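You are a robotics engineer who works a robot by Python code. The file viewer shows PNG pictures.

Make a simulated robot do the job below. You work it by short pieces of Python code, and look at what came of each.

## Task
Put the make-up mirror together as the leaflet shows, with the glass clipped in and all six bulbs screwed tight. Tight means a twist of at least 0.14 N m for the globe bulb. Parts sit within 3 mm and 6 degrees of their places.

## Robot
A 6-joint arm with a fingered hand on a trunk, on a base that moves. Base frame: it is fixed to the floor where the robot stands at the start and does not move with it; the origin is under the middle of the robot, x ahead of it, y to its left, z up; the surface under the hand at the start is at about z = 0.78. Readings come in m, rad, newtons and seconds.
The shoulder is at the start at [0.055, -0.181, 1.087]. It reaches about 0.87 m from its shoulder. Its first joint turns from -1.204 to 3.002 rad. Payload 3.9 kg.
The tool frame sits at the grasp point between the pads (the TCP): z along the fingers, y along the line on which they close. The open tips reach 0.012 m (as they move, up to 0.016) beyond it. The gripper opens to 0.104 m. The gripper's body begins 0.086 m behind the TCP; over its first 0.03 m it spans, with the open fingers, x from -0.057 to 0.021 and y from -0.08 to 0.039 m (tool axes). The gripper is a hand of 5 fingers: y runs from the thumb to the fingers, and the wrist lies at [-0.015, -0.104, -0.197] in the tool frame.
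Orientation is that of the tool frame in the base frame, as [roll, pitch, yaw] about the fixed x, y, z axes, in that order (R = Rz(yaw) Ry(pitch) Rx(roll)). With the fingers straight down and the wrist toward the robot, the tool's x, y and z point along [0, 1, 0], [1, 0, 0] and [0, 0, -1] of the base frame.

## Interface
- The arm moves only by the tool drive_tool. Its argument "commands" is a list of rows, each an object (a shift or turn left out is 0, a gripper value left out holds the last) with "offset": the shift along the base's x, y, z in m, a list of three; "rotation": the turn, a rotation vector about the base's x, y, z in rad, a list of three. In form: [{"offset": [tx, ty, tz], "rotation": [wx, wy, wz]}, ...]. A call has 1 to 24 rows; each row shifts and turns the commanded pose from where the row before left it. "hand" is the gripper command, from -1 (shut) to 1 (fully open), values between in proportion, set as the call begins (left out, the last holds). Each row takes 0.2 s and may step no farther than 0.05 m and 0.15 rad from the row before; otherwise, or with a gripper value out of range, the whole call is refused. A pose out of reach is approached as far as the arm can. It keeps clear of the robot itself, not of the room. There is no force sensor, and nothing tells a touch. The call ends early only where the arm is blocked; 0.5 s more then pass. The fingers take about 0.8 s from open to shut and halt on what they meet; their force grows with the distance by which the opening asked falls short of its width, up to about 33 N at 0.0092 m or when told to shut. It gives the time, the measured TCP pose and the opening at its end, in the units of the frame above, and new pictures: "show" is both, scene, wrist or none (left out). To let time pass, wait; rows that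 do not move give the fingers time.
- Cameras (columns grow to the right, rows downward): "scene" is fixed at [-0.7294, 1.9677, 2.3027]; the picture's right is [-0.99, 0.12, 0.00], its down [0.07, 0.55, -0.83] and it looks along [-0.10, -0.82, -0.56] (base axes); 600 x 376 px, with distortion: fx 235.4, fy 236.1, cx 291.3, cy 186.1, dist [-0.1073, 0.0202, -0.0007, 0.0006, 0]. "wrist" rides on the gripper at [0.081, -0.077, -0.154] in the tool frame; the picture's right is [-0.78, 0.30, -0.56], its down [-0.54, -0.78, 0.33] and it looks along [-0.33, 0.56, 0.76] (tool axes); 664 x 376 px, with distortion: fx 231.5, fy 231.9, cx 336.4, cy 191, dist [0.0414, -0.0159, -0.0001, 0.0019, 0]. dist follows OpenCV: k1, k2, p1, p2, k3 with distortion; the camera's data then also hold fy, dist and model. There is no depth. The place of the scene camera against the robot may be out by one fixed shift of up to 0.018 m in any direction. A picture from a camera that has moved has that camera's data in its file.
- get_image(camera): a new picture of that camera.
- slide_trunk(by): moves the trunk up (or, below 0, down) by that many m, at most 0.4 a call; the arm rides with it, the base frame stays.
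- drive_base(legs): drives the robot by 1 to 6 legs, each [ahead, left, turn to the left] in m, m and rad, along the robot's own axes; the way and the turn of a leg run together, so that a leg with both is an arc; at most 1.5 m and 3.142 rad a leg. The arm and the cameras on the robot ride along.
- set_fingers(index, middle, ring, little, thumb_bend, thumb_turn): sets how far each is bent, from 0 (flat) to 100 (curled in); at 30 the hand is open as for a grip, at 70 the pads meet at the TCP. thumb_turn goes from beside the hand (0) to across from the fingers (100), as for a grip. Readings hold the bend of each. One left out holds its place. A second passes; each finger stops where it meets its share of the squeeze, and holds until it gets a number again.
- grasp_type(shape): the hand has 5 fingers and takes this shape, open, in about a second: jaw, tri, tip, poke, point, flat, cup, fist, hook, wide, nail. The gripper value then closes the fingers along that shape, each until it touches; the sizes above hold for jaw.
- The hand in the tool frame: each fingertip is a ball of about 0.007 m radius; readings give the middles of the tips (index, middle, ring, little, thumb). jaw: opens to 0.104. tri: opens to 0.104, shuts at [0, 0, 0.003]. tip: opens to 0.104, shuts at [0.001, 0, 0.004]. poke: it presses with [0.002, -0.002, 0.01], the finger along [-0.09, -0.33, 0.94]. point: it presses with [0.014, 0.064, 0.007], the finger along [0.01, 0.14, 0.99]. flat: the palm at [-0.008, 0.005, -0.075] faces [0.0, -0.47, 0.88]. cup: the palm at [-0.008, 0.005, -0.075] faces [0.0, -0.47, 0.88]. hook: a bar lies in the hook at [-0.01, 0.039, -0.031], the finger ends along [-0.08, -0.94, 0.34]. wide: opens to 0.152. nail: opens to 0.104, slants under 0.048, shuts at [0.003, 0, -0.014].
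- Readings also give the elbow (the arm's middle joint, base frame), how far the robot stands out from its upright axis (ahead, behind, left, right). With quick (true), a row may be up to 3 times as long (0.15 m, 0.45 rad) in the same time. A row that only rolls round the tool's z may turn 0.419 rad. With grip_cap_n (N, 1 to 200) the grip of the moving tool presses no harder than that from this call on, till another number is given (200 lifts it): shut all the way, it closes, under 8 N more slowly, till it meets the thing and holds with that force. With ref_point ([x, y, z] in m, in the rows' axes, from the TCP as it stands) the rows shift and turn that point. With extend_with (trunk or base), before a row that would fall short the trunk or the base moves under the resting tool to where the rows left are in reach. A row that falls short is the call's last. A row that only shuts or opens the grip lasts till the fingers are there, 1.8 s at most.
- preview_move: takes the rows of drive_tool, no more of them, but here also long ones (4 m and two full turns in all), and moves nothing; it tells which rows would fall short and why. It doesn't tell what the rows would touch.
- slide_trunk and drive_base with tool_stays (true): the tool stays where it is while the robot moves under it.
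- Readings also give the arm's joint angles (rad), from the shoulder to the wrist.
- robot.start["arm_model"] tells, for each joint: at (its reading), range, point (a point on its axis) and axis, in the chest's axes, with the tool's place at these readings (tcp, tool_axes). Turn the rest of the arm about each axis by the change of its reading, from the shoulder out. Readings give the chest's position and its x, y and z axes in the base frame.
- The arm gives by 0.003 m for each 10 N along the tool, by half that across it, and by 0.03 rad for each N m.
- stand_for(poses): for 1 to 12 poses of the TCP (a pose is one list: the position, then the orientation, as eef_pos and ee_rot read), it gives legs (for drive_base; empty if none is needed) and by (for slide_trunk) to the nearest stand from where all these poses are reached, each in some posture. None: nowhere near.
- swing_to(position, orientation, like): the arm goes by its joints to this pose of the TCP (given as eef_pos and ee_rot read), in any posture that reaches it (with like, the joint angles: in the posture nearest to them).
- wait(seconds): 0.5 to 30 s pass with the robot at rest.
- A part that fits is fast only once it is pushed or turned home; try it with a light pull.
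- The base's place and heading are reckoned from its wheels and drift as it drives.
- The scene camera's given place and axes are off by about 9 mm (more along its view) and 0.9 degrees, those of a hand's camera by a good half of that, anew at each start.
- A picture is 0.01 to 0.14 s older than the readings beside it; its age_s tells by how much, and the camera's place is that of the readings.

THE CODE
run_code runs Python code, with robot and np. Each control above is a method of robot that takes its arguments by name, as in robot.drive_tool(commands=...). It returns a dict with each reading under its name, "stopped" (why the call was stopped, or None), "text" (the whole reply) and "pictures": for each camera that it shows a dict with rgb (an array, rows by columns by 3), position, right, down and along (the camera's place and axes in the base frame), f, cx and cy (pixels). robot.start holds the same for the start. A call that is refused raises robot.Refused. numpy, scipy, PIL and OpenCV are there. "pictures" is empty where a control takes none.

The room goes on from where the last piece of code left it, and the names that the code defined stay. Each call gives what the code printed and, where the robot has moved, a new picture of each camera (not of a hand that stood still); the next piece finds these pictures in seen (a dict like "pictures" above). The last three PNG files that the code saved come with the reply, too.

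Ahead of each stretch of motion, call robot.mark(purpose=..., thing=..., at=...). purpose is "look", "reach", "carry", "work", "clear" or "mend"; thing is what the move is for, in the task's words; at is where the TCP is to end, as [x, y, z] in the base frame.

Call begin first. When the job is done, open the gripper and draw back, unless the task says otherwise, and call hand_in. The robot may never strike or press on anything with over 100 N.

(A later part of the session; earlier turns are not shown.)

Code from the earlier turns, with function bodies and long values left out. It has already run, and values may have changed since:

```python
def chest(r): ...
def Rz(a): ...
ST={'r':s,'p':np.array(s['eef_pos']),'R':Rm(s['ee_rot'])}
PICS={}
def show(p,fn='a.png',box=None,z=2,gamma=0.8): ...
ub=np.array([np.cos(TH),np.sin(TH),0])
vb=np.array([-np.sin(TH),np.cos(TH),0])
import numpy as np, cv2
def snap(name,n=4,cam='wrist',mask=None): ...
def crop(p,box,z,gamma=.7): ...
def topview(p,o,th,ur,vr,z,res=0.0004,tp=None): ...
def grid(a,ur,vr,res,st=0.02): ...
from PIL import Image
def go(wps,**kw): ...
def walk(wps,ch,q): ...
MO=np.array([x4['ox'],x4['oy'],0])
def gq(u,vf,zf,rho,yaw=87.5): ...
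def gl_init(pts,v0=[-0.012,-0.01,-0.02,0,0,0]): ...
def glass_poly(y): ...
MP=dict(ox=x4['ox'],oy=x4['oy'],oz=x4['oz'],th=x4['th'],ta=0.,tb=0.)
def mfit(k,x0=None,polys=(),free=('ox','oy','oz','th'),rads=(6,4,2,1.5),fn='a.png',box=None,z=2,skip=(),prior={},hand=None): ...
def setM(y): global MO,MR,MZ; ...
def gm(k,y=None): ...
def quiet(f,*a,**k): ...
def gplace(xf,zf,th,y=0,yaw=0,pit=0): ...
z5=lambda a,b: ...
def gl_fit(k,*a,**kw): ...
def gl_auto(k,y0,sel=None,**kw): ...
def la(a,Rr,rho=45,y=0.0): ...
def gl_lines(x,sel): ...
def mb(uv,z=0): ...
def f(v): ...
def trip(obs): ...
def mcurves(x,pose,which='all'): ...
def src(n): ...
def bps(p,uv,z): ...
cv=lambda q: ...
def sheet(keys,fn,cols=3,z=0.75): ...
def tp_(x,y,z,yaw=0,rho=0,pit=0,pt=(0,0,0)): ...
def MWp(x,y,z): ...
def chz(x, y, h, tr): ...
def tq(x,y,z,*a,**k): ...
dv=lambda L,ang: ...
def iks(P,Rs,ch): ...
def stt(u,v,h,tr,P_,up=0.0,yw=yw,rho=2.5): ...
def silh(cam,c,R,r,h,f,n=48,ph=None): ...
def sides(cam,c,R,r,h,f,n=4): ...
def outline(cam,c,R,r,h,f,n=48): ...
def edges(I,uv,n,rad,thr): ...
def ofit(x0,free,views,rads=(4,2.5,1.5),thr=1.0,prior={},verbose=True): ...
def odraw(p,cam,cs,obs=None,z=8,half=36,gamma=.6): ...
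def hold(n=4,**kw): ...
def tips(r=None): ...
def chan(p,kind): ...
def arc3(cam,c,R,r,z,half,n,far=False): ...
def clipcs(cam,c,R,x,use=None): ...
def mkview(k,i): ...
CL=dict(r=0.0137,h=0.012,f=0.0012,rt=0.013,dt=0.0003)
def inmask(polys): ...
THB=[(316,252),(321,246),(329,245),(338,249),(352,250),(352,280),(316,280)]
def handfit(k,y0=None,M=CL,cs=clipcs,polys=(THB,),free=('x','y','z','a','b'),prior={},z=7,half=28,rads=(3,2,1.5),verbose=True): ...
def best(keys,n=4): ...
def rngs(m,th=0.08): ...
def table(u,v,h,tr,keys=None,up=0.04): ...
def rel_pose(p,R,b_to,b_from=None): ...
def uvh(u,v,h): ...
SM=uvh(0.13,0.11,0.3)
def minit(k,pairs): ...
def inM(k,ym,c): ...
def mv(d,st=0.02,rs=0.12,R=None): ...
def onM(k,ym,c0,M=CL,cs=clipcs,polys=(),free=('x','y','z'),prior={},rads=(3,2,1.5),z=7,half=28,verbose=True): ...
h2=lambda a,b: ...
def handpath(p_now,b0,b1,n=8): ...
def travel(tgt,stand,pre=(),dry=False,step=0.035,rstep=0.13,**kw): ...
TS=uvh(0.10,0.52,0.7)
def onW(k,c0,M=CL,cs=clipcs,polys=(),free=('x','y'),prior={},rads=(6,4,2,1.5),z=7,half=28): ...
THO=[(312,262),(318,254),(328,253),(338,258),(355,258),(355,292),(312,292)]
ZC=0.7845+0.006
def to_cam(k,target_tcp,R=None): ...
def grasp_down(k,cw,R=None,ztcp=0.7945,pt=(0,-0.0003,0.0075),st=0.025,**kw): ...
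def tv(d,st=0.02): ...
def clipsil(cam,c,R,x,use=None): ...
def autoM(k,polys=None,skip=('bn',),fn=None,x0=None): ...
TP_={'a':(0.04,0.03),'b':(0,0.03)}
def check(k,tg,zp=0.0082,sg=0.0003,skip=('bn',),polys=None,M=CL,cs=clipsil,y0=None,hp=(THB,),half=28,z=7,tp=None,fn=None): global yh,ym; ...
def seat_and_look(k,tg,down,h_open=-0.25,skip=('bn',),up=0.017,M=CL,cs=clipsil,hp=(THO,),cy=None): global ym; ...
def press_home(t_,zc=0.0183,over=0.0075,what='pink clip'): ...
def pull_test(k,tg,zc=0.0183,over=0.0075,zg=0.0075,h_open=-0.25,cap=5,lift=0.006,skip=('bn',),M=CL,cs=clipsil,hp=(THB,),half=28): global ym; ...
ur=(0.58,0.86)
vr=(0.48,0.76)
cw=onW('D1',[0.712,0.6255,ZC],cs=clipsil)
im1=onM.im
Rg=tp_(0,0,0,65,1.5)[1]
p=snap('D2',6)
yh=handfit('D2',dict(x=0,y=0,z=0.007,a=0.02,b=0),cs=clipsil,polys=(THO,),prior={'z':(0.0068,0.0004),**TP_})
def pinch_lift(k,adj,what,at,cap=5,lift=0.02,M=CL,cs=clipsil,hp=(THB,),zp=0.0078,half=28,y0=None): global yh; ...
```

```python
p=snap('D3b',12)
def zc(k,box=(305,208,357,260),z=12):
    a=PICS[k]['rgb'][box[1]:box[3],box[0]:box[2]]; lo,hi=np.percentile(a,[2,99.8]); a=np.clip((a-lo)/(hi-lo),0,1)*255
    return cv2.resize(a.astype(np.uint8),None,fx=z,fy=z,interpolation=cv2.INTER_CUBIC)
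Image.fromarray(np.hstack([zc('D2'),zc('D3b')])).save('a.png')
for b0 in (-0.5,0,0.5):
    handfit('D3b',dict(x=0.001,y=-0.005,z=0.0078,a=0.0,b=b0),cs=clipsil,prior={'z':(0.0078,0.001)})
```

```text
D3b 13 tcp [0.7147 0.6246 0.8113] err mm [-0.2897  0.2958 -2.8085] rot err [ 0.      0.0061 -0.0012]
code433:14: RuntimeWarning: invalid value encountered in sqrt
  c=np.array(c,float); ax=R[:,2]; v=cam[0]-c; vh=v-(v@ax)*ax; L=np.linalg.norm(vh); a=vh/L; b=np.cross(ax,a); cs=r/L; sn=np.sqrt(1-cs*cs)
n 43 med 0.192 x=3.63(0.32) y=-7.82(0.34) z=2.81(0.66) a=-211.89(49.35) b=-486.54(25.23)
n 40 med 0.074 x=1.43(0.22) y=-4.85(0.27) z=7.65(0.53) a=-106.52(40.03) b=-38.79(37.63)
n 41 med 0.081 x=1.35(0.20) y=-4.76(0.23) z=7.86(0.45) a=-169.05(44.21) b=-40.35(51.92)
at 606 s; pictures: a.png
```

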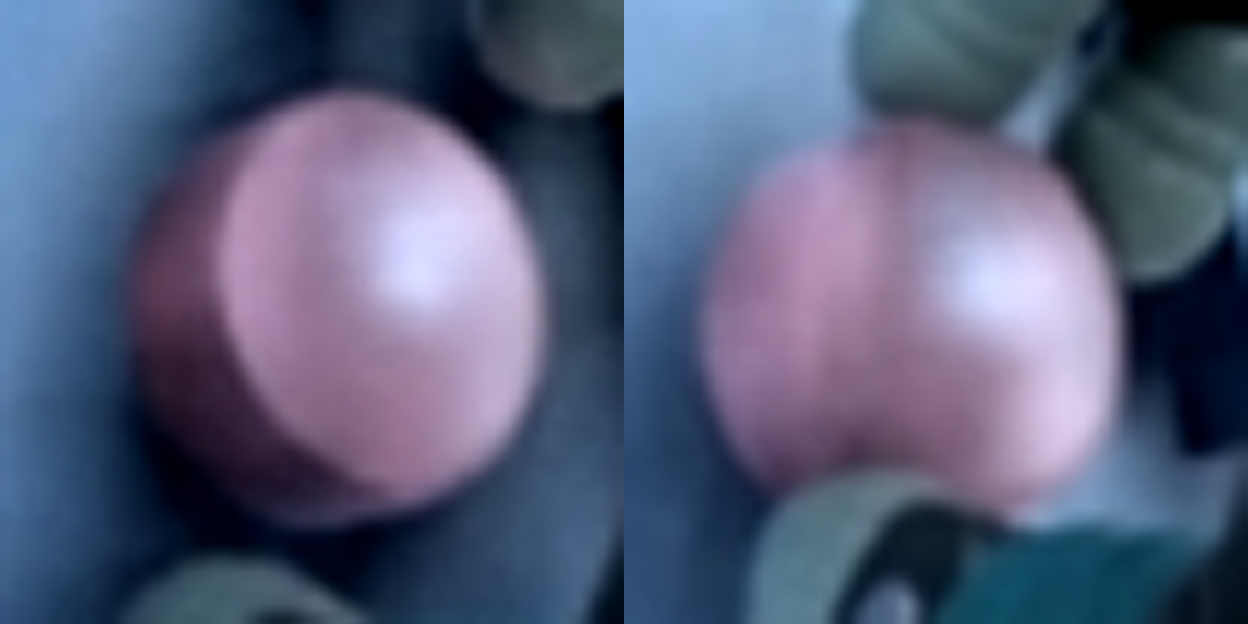

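```python
pg=MWp(-0.01,0.02,0); r=travel(tp_(pg[0],pg[1],0.897,22,1.5),SM,pre=[mv([0,0,0.03],0.02)]); tips()
p=snap('D4',6); ym=autoM('D4',fn='a.png'); 
yh=handfit('D4',yh,cs=clipsil,prior={'z':(0.0078,0.0004),**TP_}); Image.fromarray(handfit.im).save('c.png')
```

```text
arm to [0.665 0.598 0.897] yaw 44.0 margin 0.5 hand path x [0.66 0.68 0.7  0.71 0.72 0.72 0.72 0.72 0.71] base u max 0.14
t 612.1 pos [0.714, -0.0299, 0.8937] rot [3.114, -0.001, 1.956] gap 0.0177 q [0.321, 0.368, 0.0, 1.838, 0.394, -1.433, 0.024] stopped None
[0.1155, 0.1182, 0.307] 
tips [[9.3, 13.2, 3.9], [-9.7, 12.9, 3.8], [1.0, -23.0, 2.7]] z [0.8902 0.8902 0.8904]
D4 7 tcp [ 0.7137 -0.0274  0.8929] err mm [-0.2506  2.4992 -0.8308] rot err [ 0.0046  0.0039 -0.0013]
n 252 med|r| 0.073 rms 0.161
  ox=728.27(0.08) oy=-40.82(0.07) oz=802.19(0.13) th=131.78(0.61) ta=-1.41(1.12) tb=0.25(1.56)
n 40 med 0.098 x=1.34(0.17) y=-4.48(0.21) z=8.25(0.39) a=31.17(19.17) b=48.26(18.21)
at 612 s; pictures: scene, wrist, a.png, c.png
```

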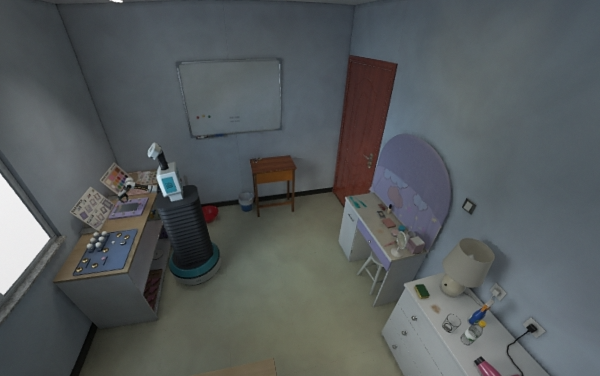

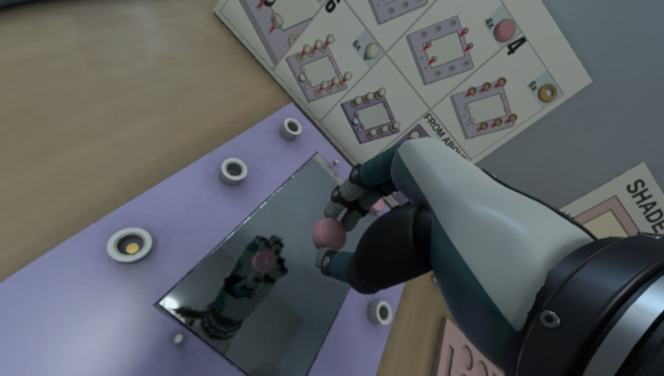

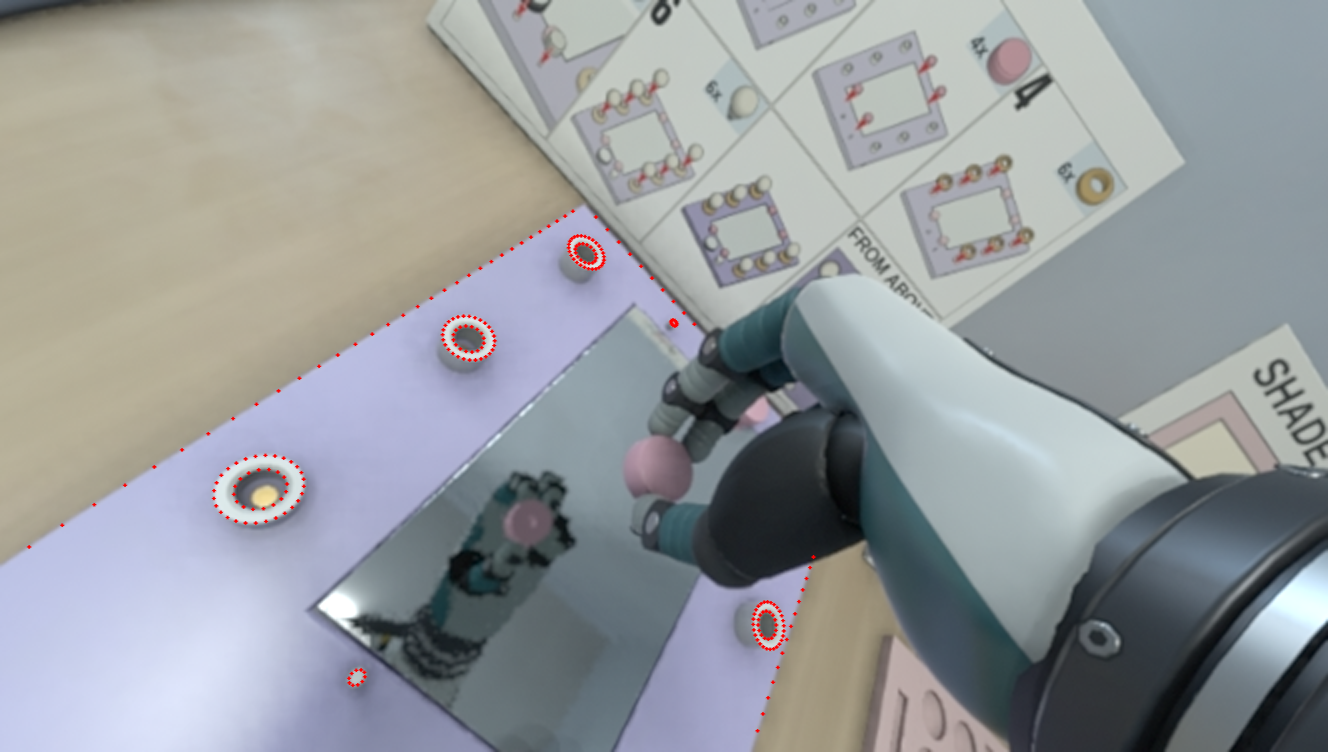

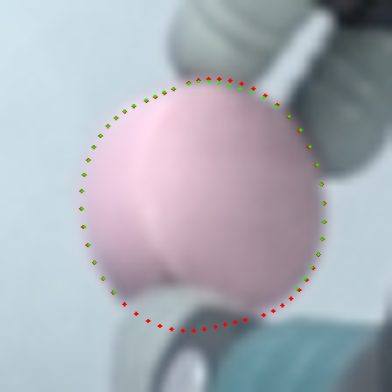

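```python
setM(dict(ym,ta=0,tb=0))
def F0(p):
    """a point of the frame in which the mirror stood at (0.7243,-0.0558,0.1114), in today's odometry frame"""
    D=Rz(MP['th']-0.1114); p=np.array(p,float); return D@(p-[0.7243,-0.0558,0])+MO
def uvh(u,v,h): b=F0(u*ub+v*vb); return (b[0],b[1],h+MP['th']-0.1114)
def approach(k,tg,gap=0.011,side=(-0.006,0,0.02),st=0.03):
    cur,Rr=inM(k,ym,[yh['x'],yh['y'],yh['z']]); d=tg+[0,0,gap]-cur
    W=[mv(d+side,st),mv(d+[0,0,0.007],0.014),mv(d,0.007)]
    m,Q=walk([(ST['p'],ST['R'])]+W,chest(ST['r']),np.array(ST['r']['joint angles'])); print('move',(d*1000).round(1),'margin',m.min().round(2))
    if m.min()<0.02: print('NOT MOVED'); return None
    return go(W)
tg=np.array([0.12366,0.04223,0.006]); r=approach('D4',tg)
SK=('bn','p11','p1-1','p-1-1')
e_=check('D5',tg,zp=0.008,skip=SK,fn='a.png'); Image.fromarray(handfit.im).save('c.png')
```

```text
move [140.8  26.8 -65.3] margin 0.3
t 614.3 pos [0.849, 0.0165, 0.8288] rot [3.114, -0.001, 1.956] gap 0.0177 q [0.777, 0.187, 0.0, 0.942, 0.278, -1.031, -0.223] stopped None
  err mm [-1.1  1.3  0.4] rad [0. 0. 0.]
D5 9 tcp [0.8484 0.0192 0.8267] err mm [-1.7037  3.9754 -1.6866] rot err [ 0.005  -0.0001  0.001 ]
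n 128 med|r| 0.171 rms 0.332
  ox=727.27(0.11) oy=-40.57(0.10) oz=801.15(0.40) th=132.34(0.92) ta=-0.97(1.47) tb=-4.79(3.31)
n 40 med 0.131 x=1.44(0.13) y=-4.75(0.16) z=8.02(0.27) a=16.04(19.65) b=23.13(20.35)
part - target mm [-0.41  1.31 10.88] tilt deg [-0.1 -1.9] tcp z over frame 25.0
at 614 s; pictures: scene, wrist, a.png, c.png
```

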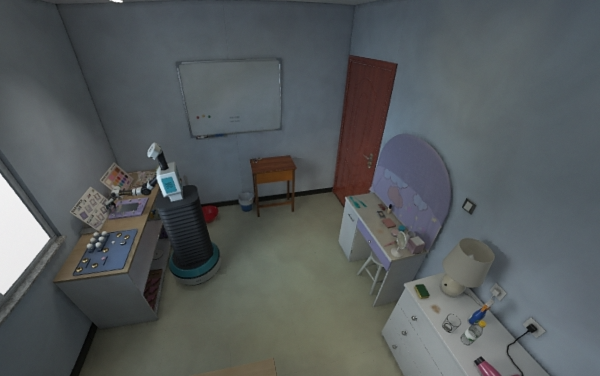

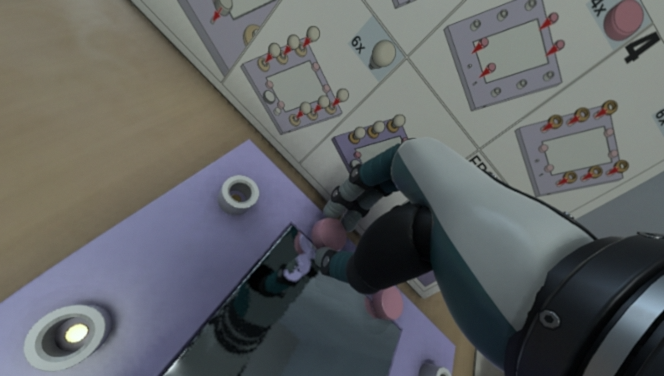

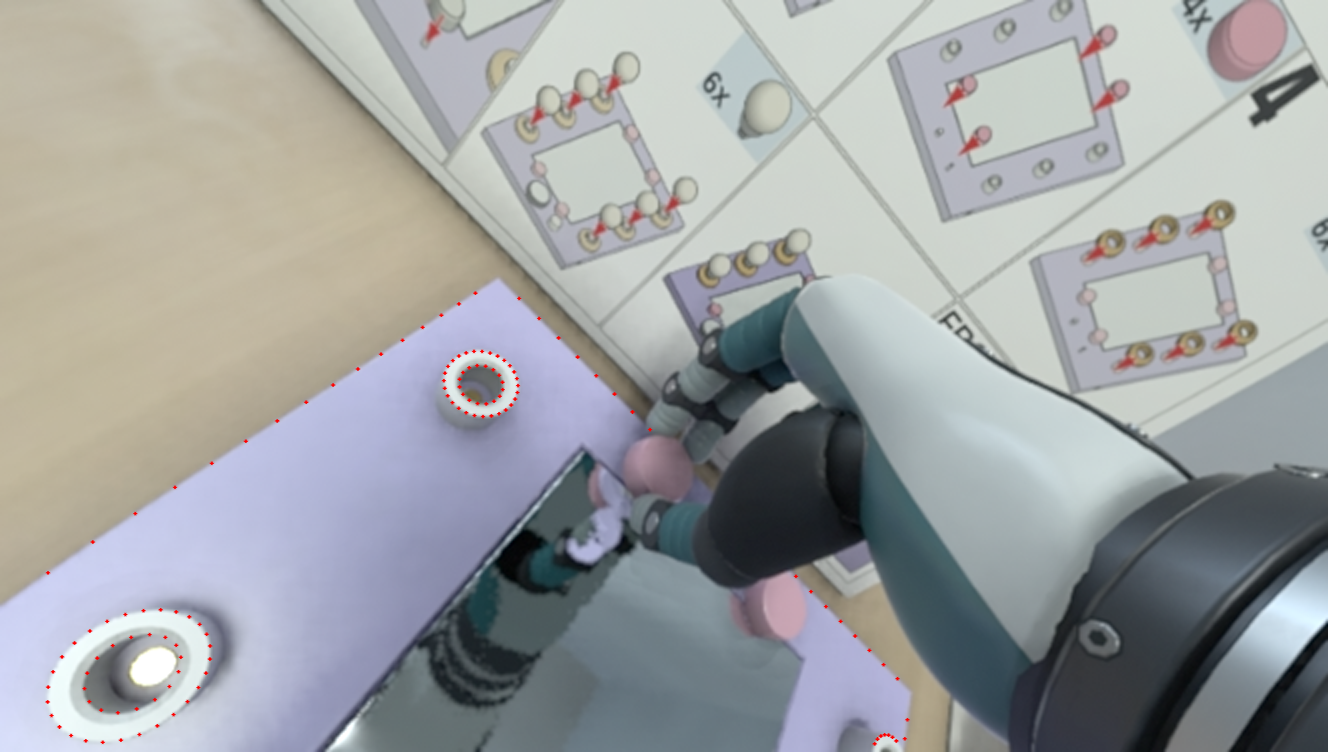

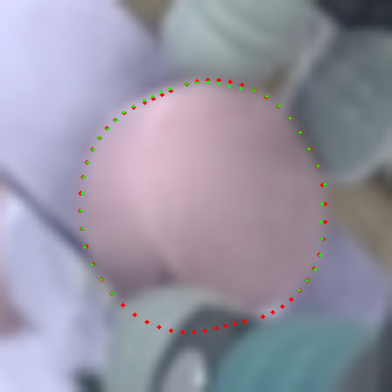

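```python
r=go([mv([-e_[0],-e_[1],-0.002],0.004),mv([-e_[0],-e_[1],-e_[2]+0.003],0.0022)])
e_=check('D6',tg,zp=0.008,sg=0.0006,skip=SK); Image.fromarray(np.hstack([crop(PICS[k],(280,180,390,290),6,.6) for k in('D5','D6')])).save('a.png')
```

```text
t 615.4 pos [0.849, 0.0152, 0.821] rot [3.114, -0.003, 1.956] gap 0.0177 q [0.782, 0.188, 0.0, 0.908, 0.284, -1.005, -0.234] stopped None
  err mm [-1.6  1.2  0.5] rad [ 0.002  0.001 -0.   ]
D6 9 tcp [0.8487 0.0174 0.8184] err mm [-1.9113  3.4322 -2.0413] rot err [ 0.006   0.0027 -0.0014]
n 123 med|r| 0.141 rms 0.315
  ox=726.75(0.08) oy=-40.37(0.08) oz=801.05(0.29) th=130.49(0.73) ta=0.01(1.27) tb=-1.58(2.38)
n 40 med 0.116 x=1.58(0.21) y=-4.54(0.24) z=8.29(0.46) a=47.59(20.66) b=64.55(20.77)
part - target mm [ 0.23 -0.31  2.8 ] tilt deg [ 2.2 -3.7] tcp z over frame 17.2
at 615 s; pictures: scene, wrist, a.png
```

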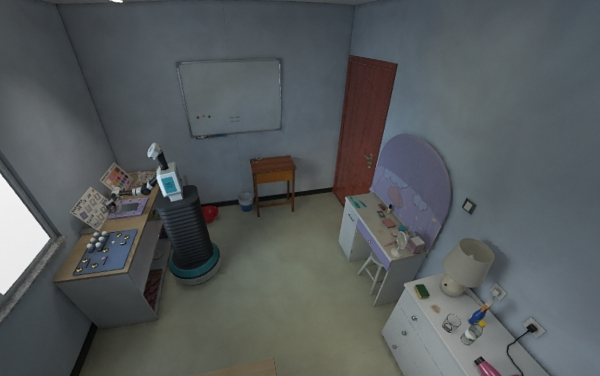

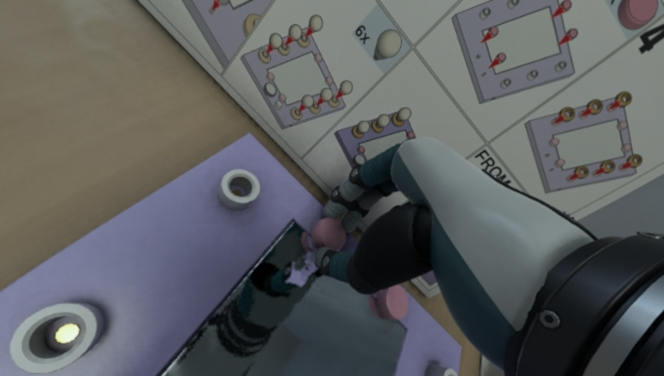

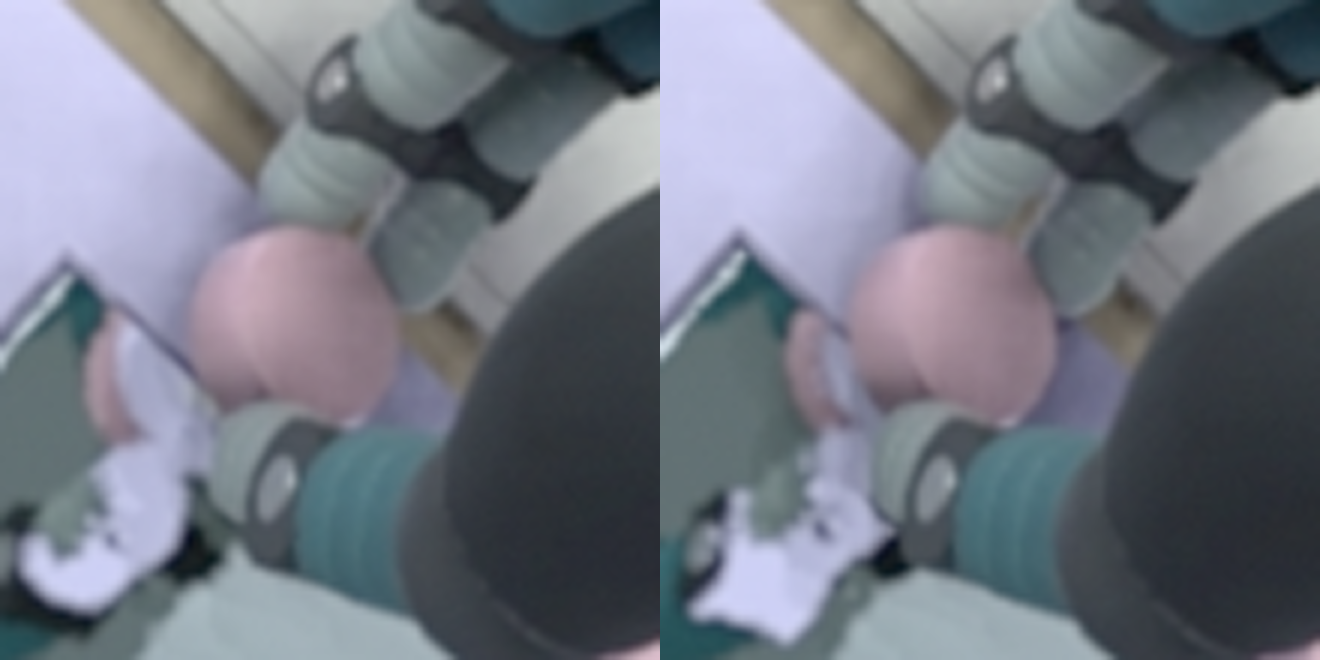

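```python
t_=seat_and_look('D7',tg,0.0033,skip=SK); Image.fromarray(onM.im).save('b.png')
yy=onM('D7',ym,tg,CL,clipsil,(THO,),free=('x','y','z'),prior={'z':(0,0.0015)})
if max(abs(yy['x']),abs(yy['y']),abs(yy['z']))<0.0015:
    r=press_home(t_); pull_test('D8',tg,skip=SK)
```

```text
t 618.0 pos [0.8454, 0.0138, 0.833] rot [3.112, -0.001, 1.956] gap 0.0395 q [0.756, 0.194, 0.0, 0.993, 0.279, -1.059, -0.213] stopped None
  err mm [-0.4  0.1 -1.2] rad [ 0.001 -0.002 -0.   ]
D7 9 tcp [0.8438 0.0151 0.833 ] err mm [-2.0023  1.3974 -1.1557] rot err [ 0.0042  0.0007 -0.0014]
n 139 med|r| 0.126 rms 0.277
  ox=726.48(0.08) oy=-41.44(0.08) oz=802.26(0.27) th=130.58(0.72) ta=-2.60(1.27) tb=-1.89(2.48)
n 56 med 0.195 x=1.72(0.39) y=-0.57(0.21) z=-2.41(0.67) a=19.91(20.29) b=182.19(26.04)
n 53 med 0.219 z=-0.67(0.14)
tcp - target [ 0.1 -1.5 24.7]
n 56 med 0.219 x=2.25(0.40) y=-0.77(0.20) z=-3.53(0.62)
at 618 s; pictures: scene, wrist, b.png
```

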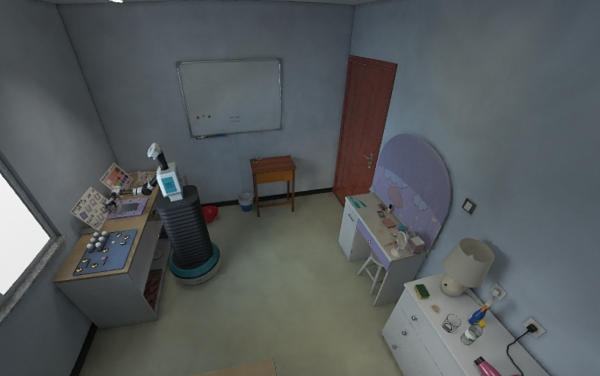

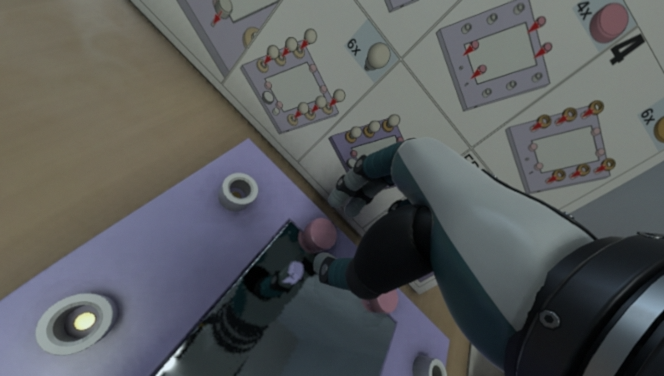

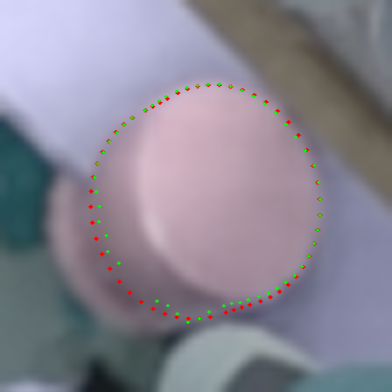

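```python
r=press_home(t_); pull_test('D8',tg,skip=SK)
```

```text
press: give mm 8.3 None
tips [[10.0, 16.0, 5.3], [-8.8, 17.0, 4.5], [0.2, -19.2, 3.3]] z [0.8129 0.8137 0.8138]
D8a 5 tcp [0.8459 0.0184 0.818 ] err mm [0.3483 3.2102 1.0508] rot err [ 0.0055  0.     -0.0004]
tips [[9.2, 13.4, 4.2], [-9.2, 14.9, 3.9], [0.0, -16.3, 1.9]] z [0.8195 0.8198 0.8209]
D8 9 tcp [0.8447 0.018  0.821 ] err mm [-0.8192  2.8351 -1.9811] rot err [ 0.0049  0.0025 -0.0003]
n 135 med|r| 0.149 rms 0.313
  ox=727.59(0.09) oy=-40.63(0.07) oz=801.29(0.28) th=131.89(0.70) ta=-1.87(1.28) tb=-1.80(2.43)
n 39 med 0.238 z=-0.75(0.15)
tcp - target [ 0.2  0.5 13.6]
at 626 s; pictures: scene, wrist, a.png
```

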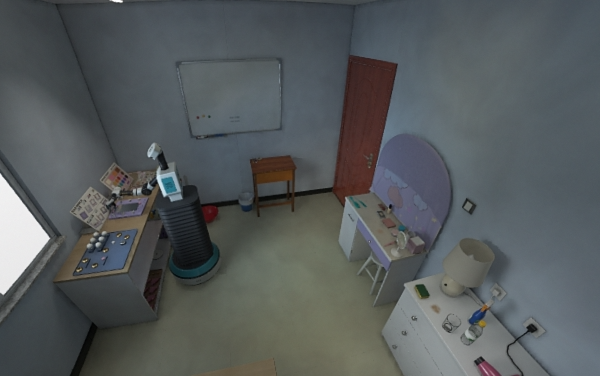

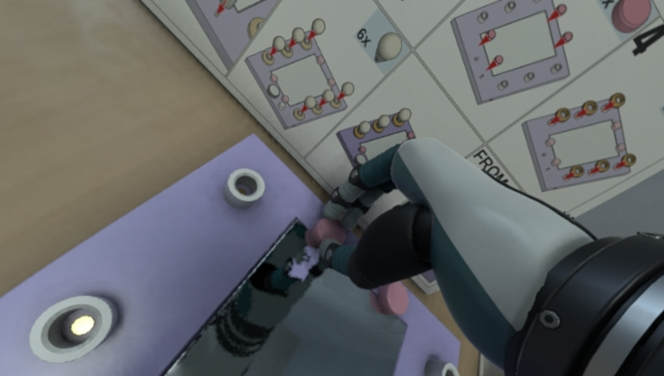

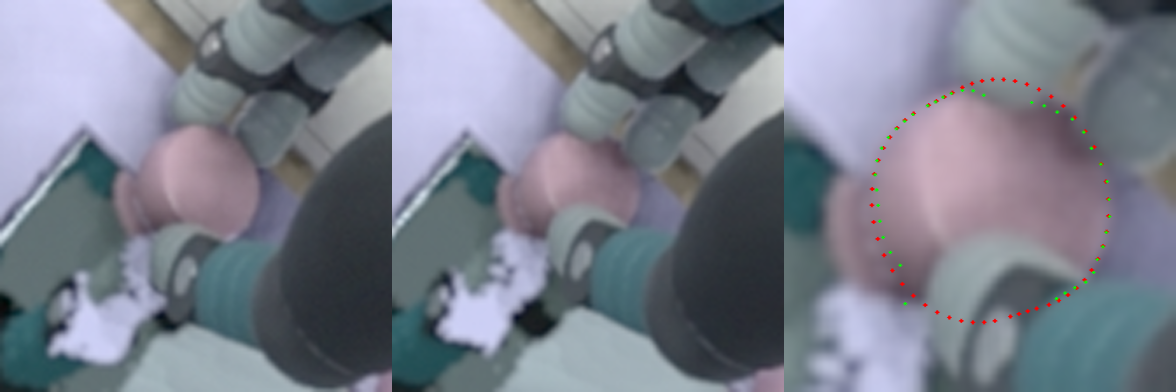

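```python
setM(dict(ym,ta=0,tb=0)); TS=uvh(0.10,0.52,0.69); SM=uvh(0.128,0.11,0.29)
robot.mark(purpose='reach',thing='pink clip 4',at=[0.63,0.62,0.797])
r=travel(tp_(0.628,0.612,0.885,85,1.5),TS,pre=[mv([0,0,0.002],0.002),mv([-0.005,0,0.03],0.015)],hand=-0.19)
p=snap('E1',6); show(p,'a.png',z=2)
ur=(0.56,0.72); vr=(0.54,0.72)
Image.fromarray(grid(topview(p,(0,0),0,ur,vr,0.7955,res=0.0003),ur,vr,0.0003,0.02)).save('b.png')
```

```text
arm to [ 0.692 -0.037  0.885] yaw 61.9 margin 0.31 hand path x [0.69 0.7  0.7  0.7  0.69 0.68 0.67 0.65 0.63] base u max 0.134
t 631.8 pos [0.6257, 0.5941, 0.8826] rot [3.117, -0.001, 3.047] gap 0.0415 q [0.349, 0.583, 0.0, 1.735, 1.021, -1.478, -0.602] stopped None
[0.0365, 0.5201, 0.697] 
E1 7 tcp [0.624  0.5945 0.882 ] err mm [-1.6787  0.37   -0.6345] rot err [-0.0003  0.0063 -0.0022]
at 632 s; pictures: scene, wrist, a.png, b.png
```

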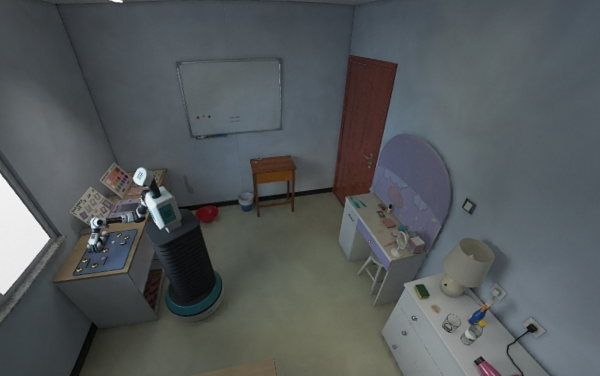

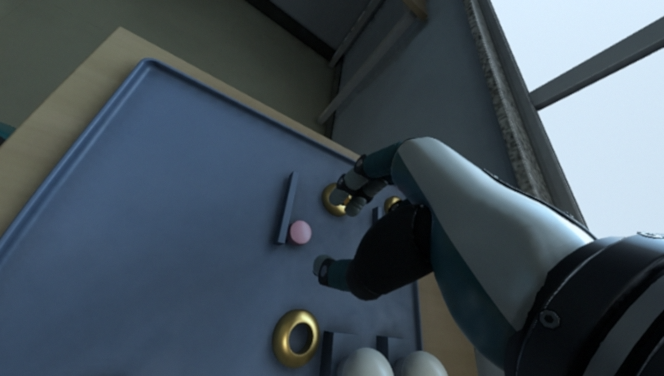

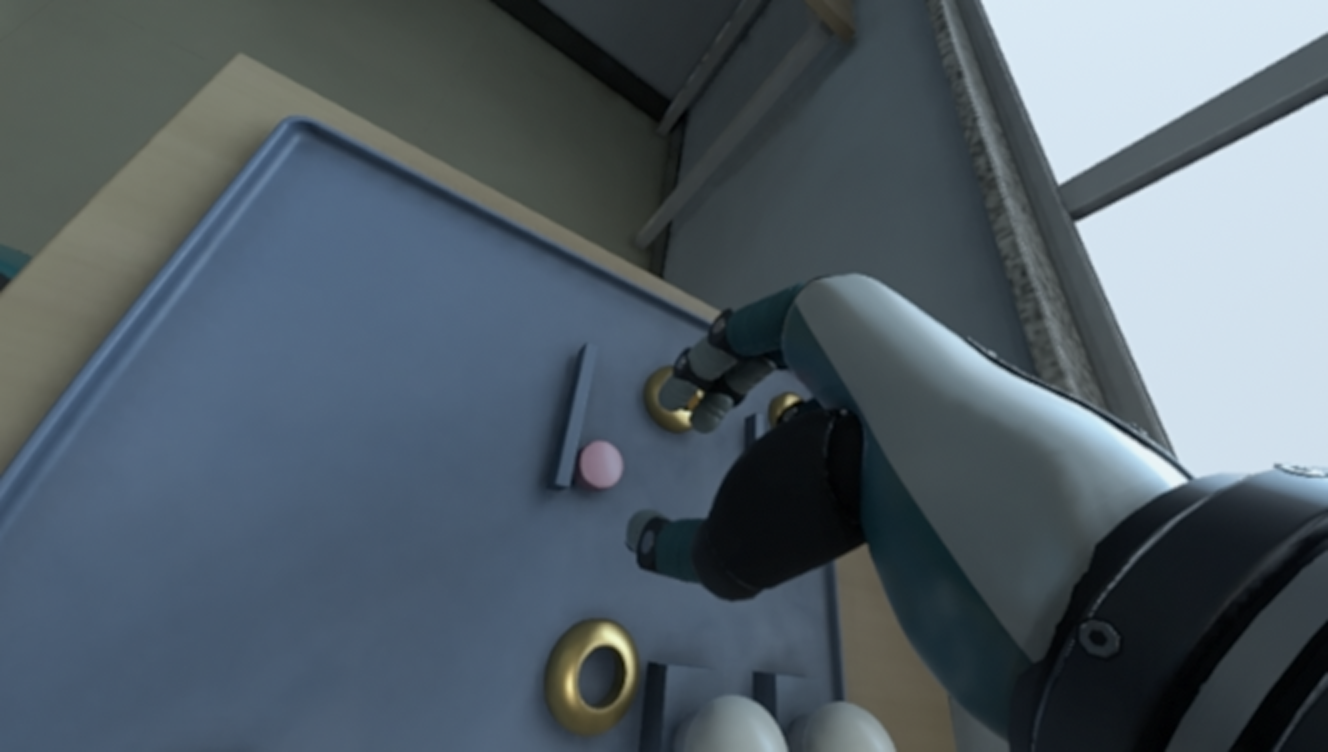

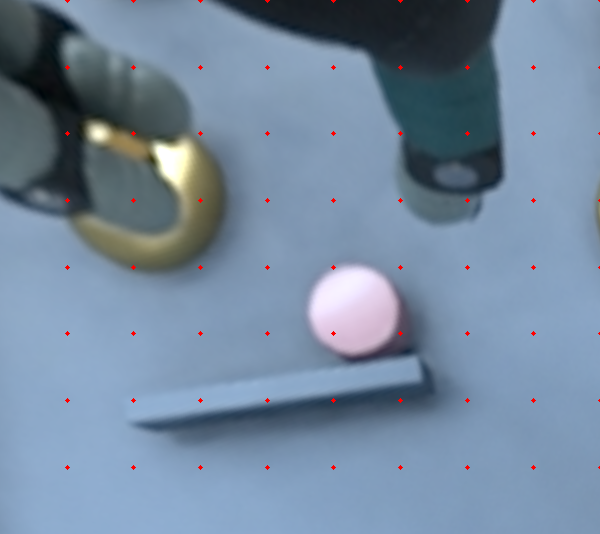

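```python
cw=onW('E1',[0.6268,0.614,ZC],cs=clipsil); im1=onM.im
r=grasp_down('E1',cw+[0.0005,0,0],ztcp=0.7935); tips()
p=snap('E2',6); yh=handfit('E2',dict(x=0,y=0,z=0.007,a=0.02,b=0),cs=clipsil,polys=(THO,),prior={'z':(0.0068,0.0004),**TP_}); Image.fromarray(np.hstack([im1,handfit.im,cv2.resize(crop(p,(275,170,387,282),4,.6),(392,392))])).save('a.png')
```

```text
n 56 med 0.099 x=0.47(0.08) y=-0.06(0.08)
t 633.5 pos [0.6308, 0.6126, 0.7963] rot [3.119, 0.0, 3.047] gap 0.0424 q [0.36, 0.428, 0.0, 1.496, 0.894, -1.358, -0.799] stopped None
  err mm [ 1.3 -1.1  2.2] rad [-0.002 -0.001  0.   ]
tips [[9.8, 27.7, 4.3], [-9.8, 28.2, 3.4], [-0.2, -30.0, 2.9]] z [0.7926 0.7935 0.7927]
E2 7 tcp [0.6296 0.6123 0.7971] err mm [ 0.157  -1.3624  2.9664] rot err [-0.0047  0.0021 -0.003 ]
n 52 med 0.253 x=-0.68(0.23) y=1.42(0.22) z=7.31(0.38) a=7.19(23.32) b=-9.96(20.96)
at 634 s; pictures: scene, wrist, a.png
```

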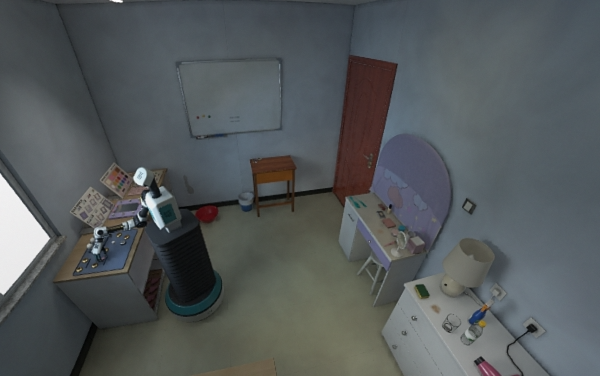

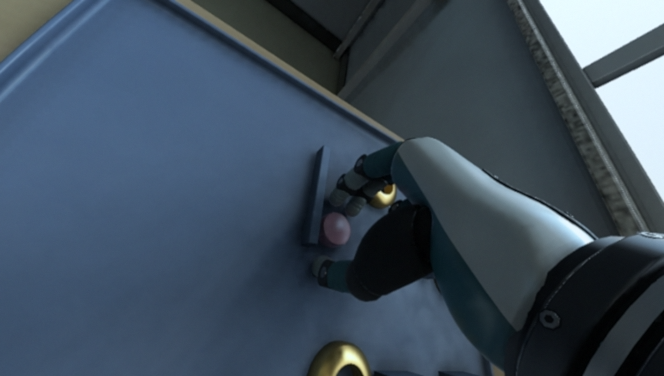

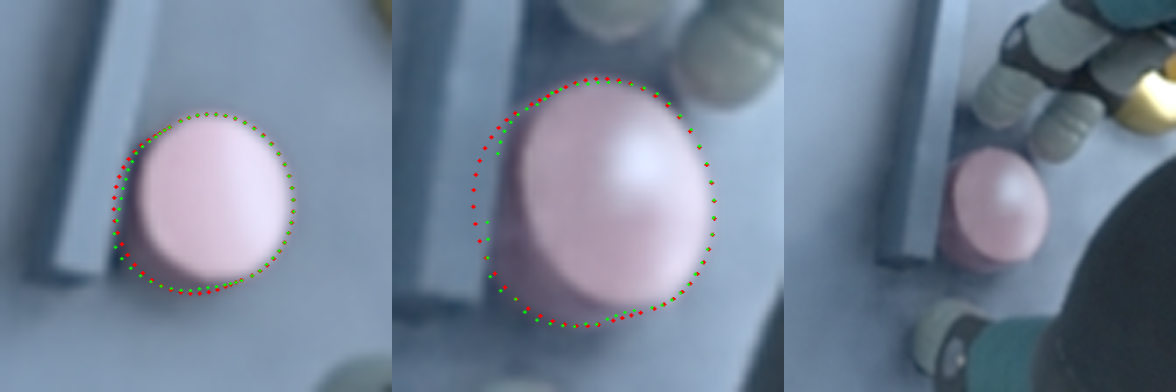

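```python
pinch_lift('E3',[-0.0005,0,0.0],'pink clip 4',MWp(-0.1237,0.0422,0.014),lift=0.024)
```

```text
tips [[8.6, 10.5, 4.1], [-9.4, 13.4, 3.7], [-0.2, -24.7, 4.0]] z [0.7932 0.7937 0.7926]
t 636.7 pos [0.6307, 0.6141, 0.8184] rot [3.116, -0.002, 3.045] gap 0.0146 q [0.365, 0.45, 0.0, 1.553, 0.909, -1.398, -0.75] stopped None
  err mm [0.7 0.5 0.3] rad [ 0.001  0.001 -0.002]
tips [[9.3, 10.6, 4.7], [-7.8, 12.5, 4.3], [0.5, -24.5, 3.6]] z [0.814  0.8144 0.8142]
E3 7 tcp [0.6292 0.6135 0.8186] err mm [-0.7727 -0.1745  0.4722] rot err [-0.0004  0.0058 -0.0033]
n 36 med 0.178 x=-1.48(0.22) y=-6.27(0.26) z=7.28(0.45) a=-19.98(29.41) b=-30.04(23.47)
at 637 s; pictures: scene, wrist, a.png
```

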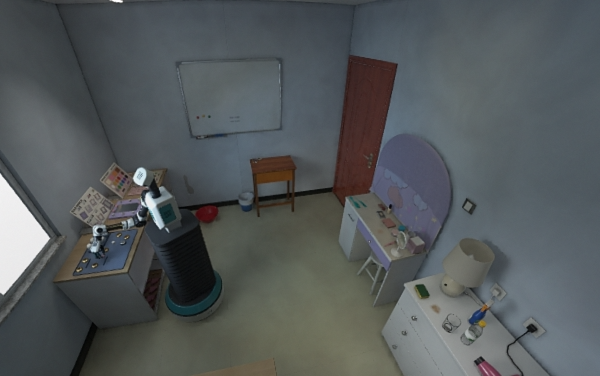

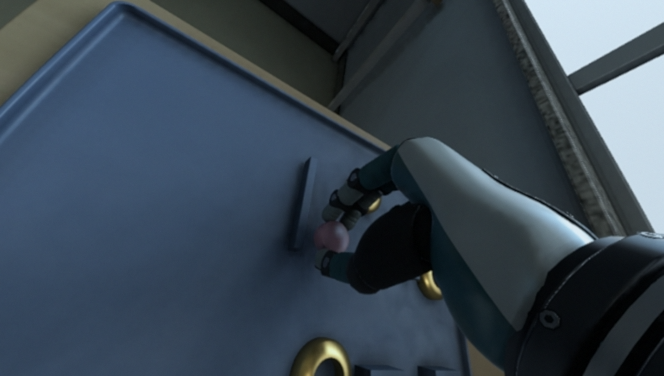

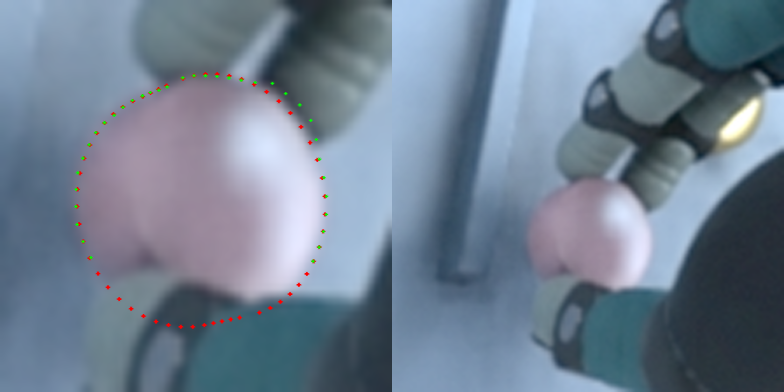

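```python
pg=MWp(-0.115,0.035,0); r=travel(tp_(pg[0],pg[1],0.885,45,1.5),SM,pre=[mv([0,0,0.025],0.025)]); tips()
p=snap('E4',6); SK=('bn','p11','p1-1','p-1-1'); ym=autoM('E4',fn='a.png',skip=SK); 
yh=handfit('E4',yh,cs=clipsil,prior={'z':(0.0078,0.0004),**TP_}); Image.fromarray(handfit.im).save('c.png')
```

```text
arm to [0.549 0.57  0.885] yaw 67.1 margin 0.36 hand path x [0.55 0.57 0.59 0.6  0.61 0.61 0.62 0.61 0.61] base u max 0.133
t 641.5 pos [0.617, -0.0166, 0.8867] rot [3.114, -0.003, 2.372] gap 0.0147 q [-0.021, 0.674, 0.0, 2.178, 0.796, -1.314, -0.07] stopped None
[0.1215, 0.1286, 0.328] 
tips [[9.3, 10.6, 4.7], [-8.5, 12.6, 4.3], [0.5, -24.5, 3.6]] z [0.8823 0.8827 0.8824]
E4 7 tcp [ 0.6156 -0.0151  0.8869] err mm [-1.3622  1.4922  0.1814] rot err [0.0017 0.003  0.001 ]
n 209 med|r| 0.082 rms 0.169
  ox=726.15(0.16) oy=-43.83(0.09) oz=802.55(0.15) th=135.67(0.89) ta=-1.74(1.26) tb=-1.25(1.99)
n 36 med 0.142 x=-2.14(0.18) y=-6.02(0.22) z=7.95(0.38) a=12.33(22.47) b=3.61(19.12)
at 642 s; pictures: scene, wrist, a.png, c.png
```

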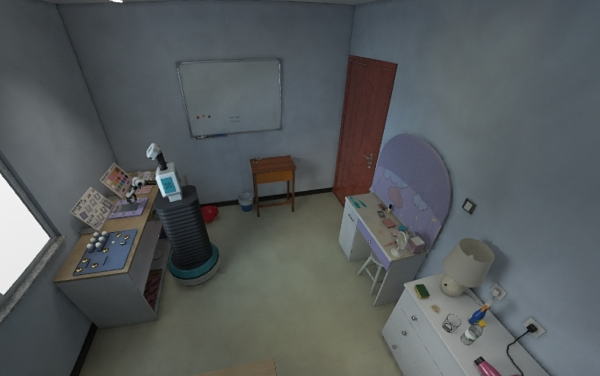

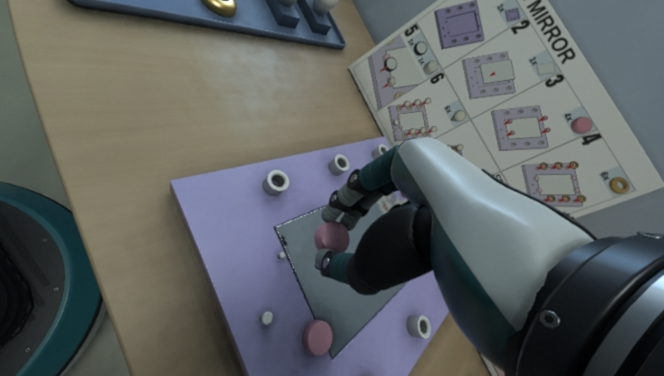

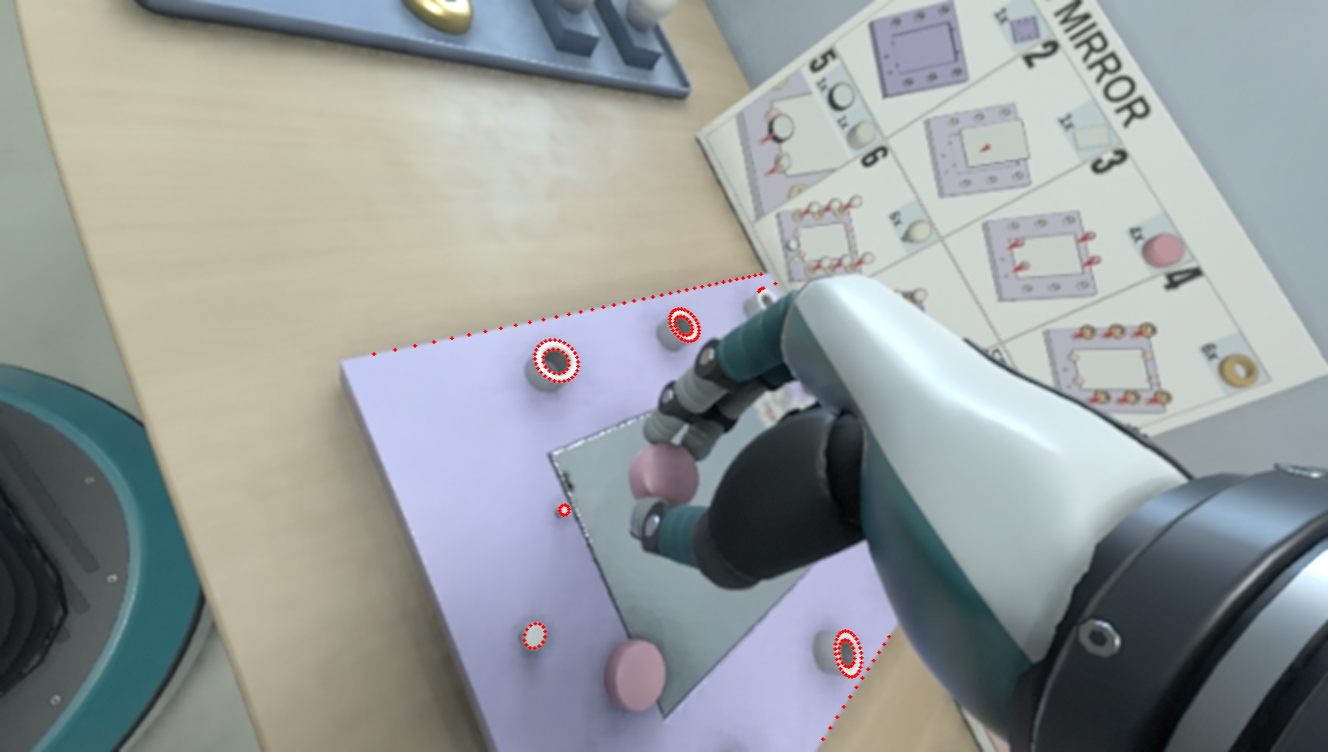

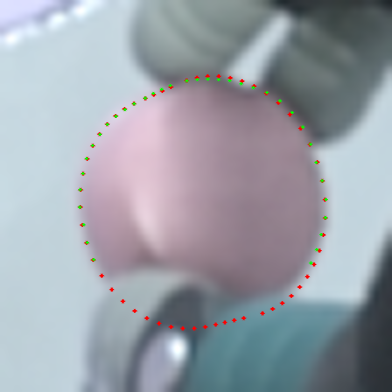

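```python
setM(dict(ym,ta=0,tb=0)); tg=np.array([-0.12366,0.04223,0.006]); r=approach('E4',tg,side=(0,0,0.02))
SK=('bn','p')
e_=check('E5',tg,zp=0.008,skip=SK,fn='a.png'); Image.fromarray(handfit.im).save('c.png')
```

```text
move [-14.9   4.2 -59.4] margin 0.35
t 642.7 pos [0.6016, -0.0109, 0.8255] rot [3.116, 0.0, 2.374] gap 0.0147 q [-0.103, 0.541, 0.0, 2.098, 0.696, -1.229, -0.201] stopped None
  err mm [-0.1  3.6 -1.8] rad [-0.004 -0.001  0.002]
E5 9 tcp [ 0.601  -0.0094  0.8259] err mm [-0.734   5.0297 -1.4591] rot err [ 0.      0.004  -0.0004]
n 144 med|r| 0.103 rms 0.254
  ox=726.69(0.22) oy=-43.14(0.14) oz=803.28(0.20) th=133.79(1.06) ta=-1.02(1.45) tb=-0.27(1.46)
n 36 med 0.18 x=-2.15(0.14) y=-6.05(0.18) z=7.99(0.29) a=-12.69(26.82) b=-23.39(22.01)
part - target mm [0.28 2.68 8.49] tilt deg [-2.3 -0.6] tcp z over frame 22.6
at 643 s; pictures: scene, wrist, a.png, c.png
```

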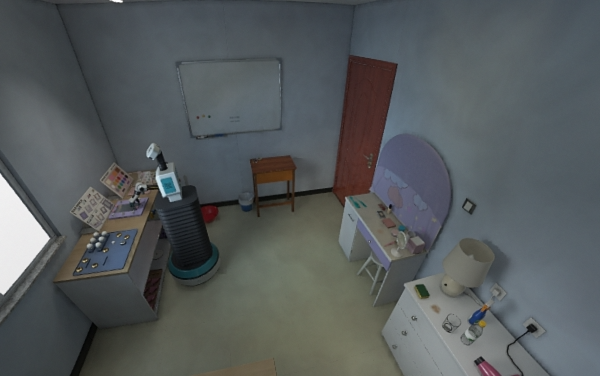

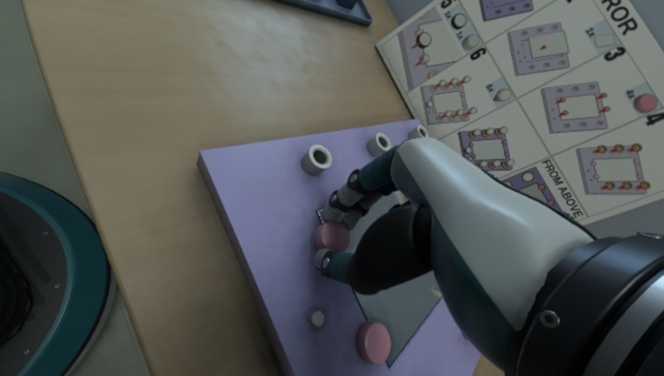

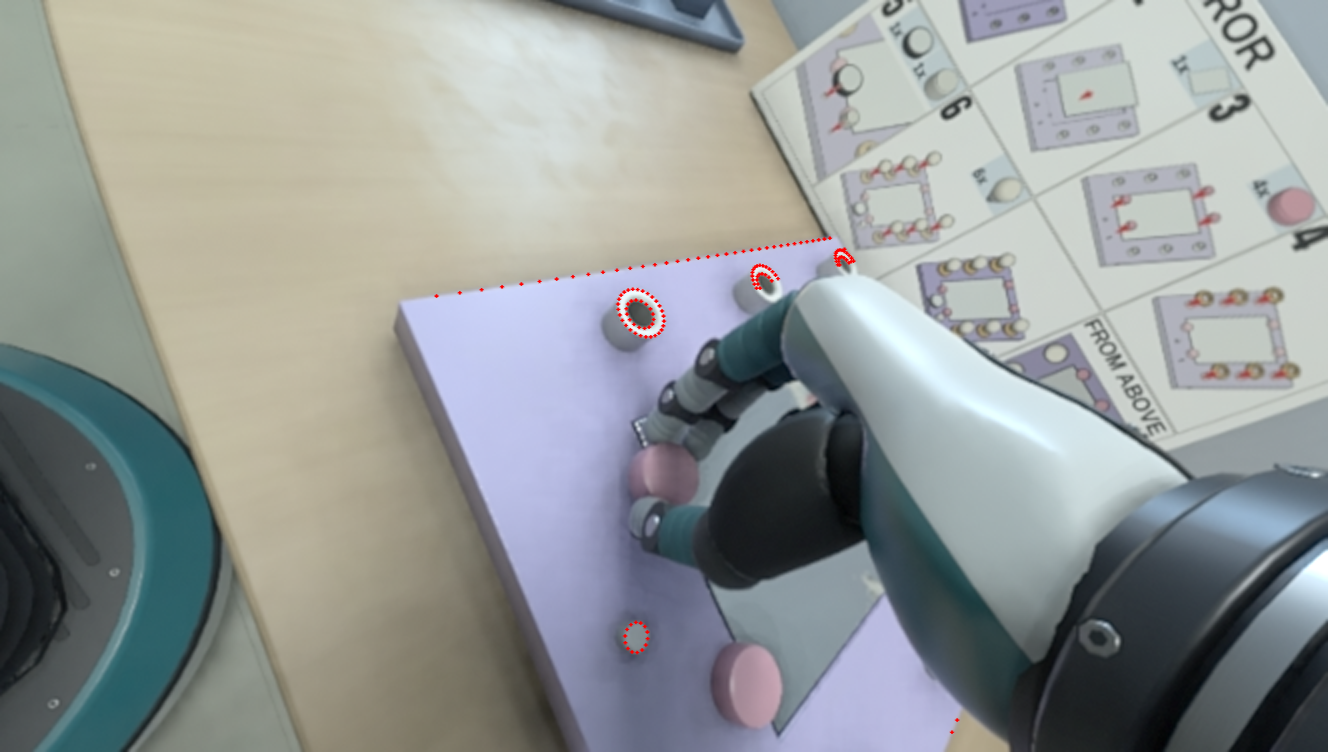

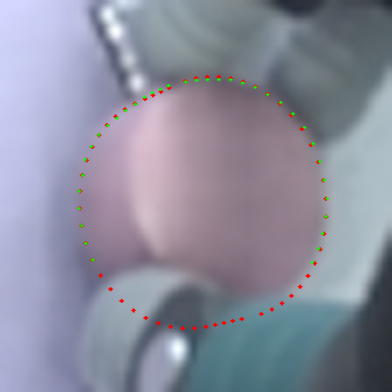

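```python
onM('E5',ym,[-0.12366,-0.04223,0.0055],CL,clipsil,(),free=('x','y'))
r=go([mv([-e_[0],-e_[1],0.0],0.004)])
e_=check('E6',tg,zp=0.008,skip=SK)
onM('E6',ym,[-0.12366,-0.04223,0.0055],CL,clipsil,(),free=('x','y'))
```

```text
n 56 med 0.148 x=0.13(0.06) y=0.10(0.06)
t 643.3 pos [0.6036, -0.0152, 0.827] rot [3.114, -0.002, 2.373] gap 0.0147 q [-0.105, 0.559, 0.0, 2.096, 0.709, -1.216, -0.194] stopped None
  err mm [ 1.8  1.9 -0.3] rad [-0.001 -0.001  0.001]
E6 9 tcp [ 0.6019 -0.0131  0.8247] err mm [ 0.0484  4.0054 -2.6545] rot err [ 0.0013  0.0049 -0.0014]
n 155 med|r| 0.132 rms 0.285
  ox=726.42(0.23) oy=-43.70(0.16) oz=801.01(0.19) th=132.77(1.14) ta=-1.27(1.46) tb=0.50(1.60)
n 36 med 0.152 x=-2.11(0.14) y=-6.02(0.18) z=8.00(0.29) a=-9.25(24.15) b=-28.06(20.30)
part - target mm [ 0.93 -0.67  9.46] tilt deg [-2.3 -0.4] tcp z over frame 23.6
n 56 med 0.12 x=0.03(0.06) y=0.09(0.06)
at 643 s; pictures: scene, wrist
```

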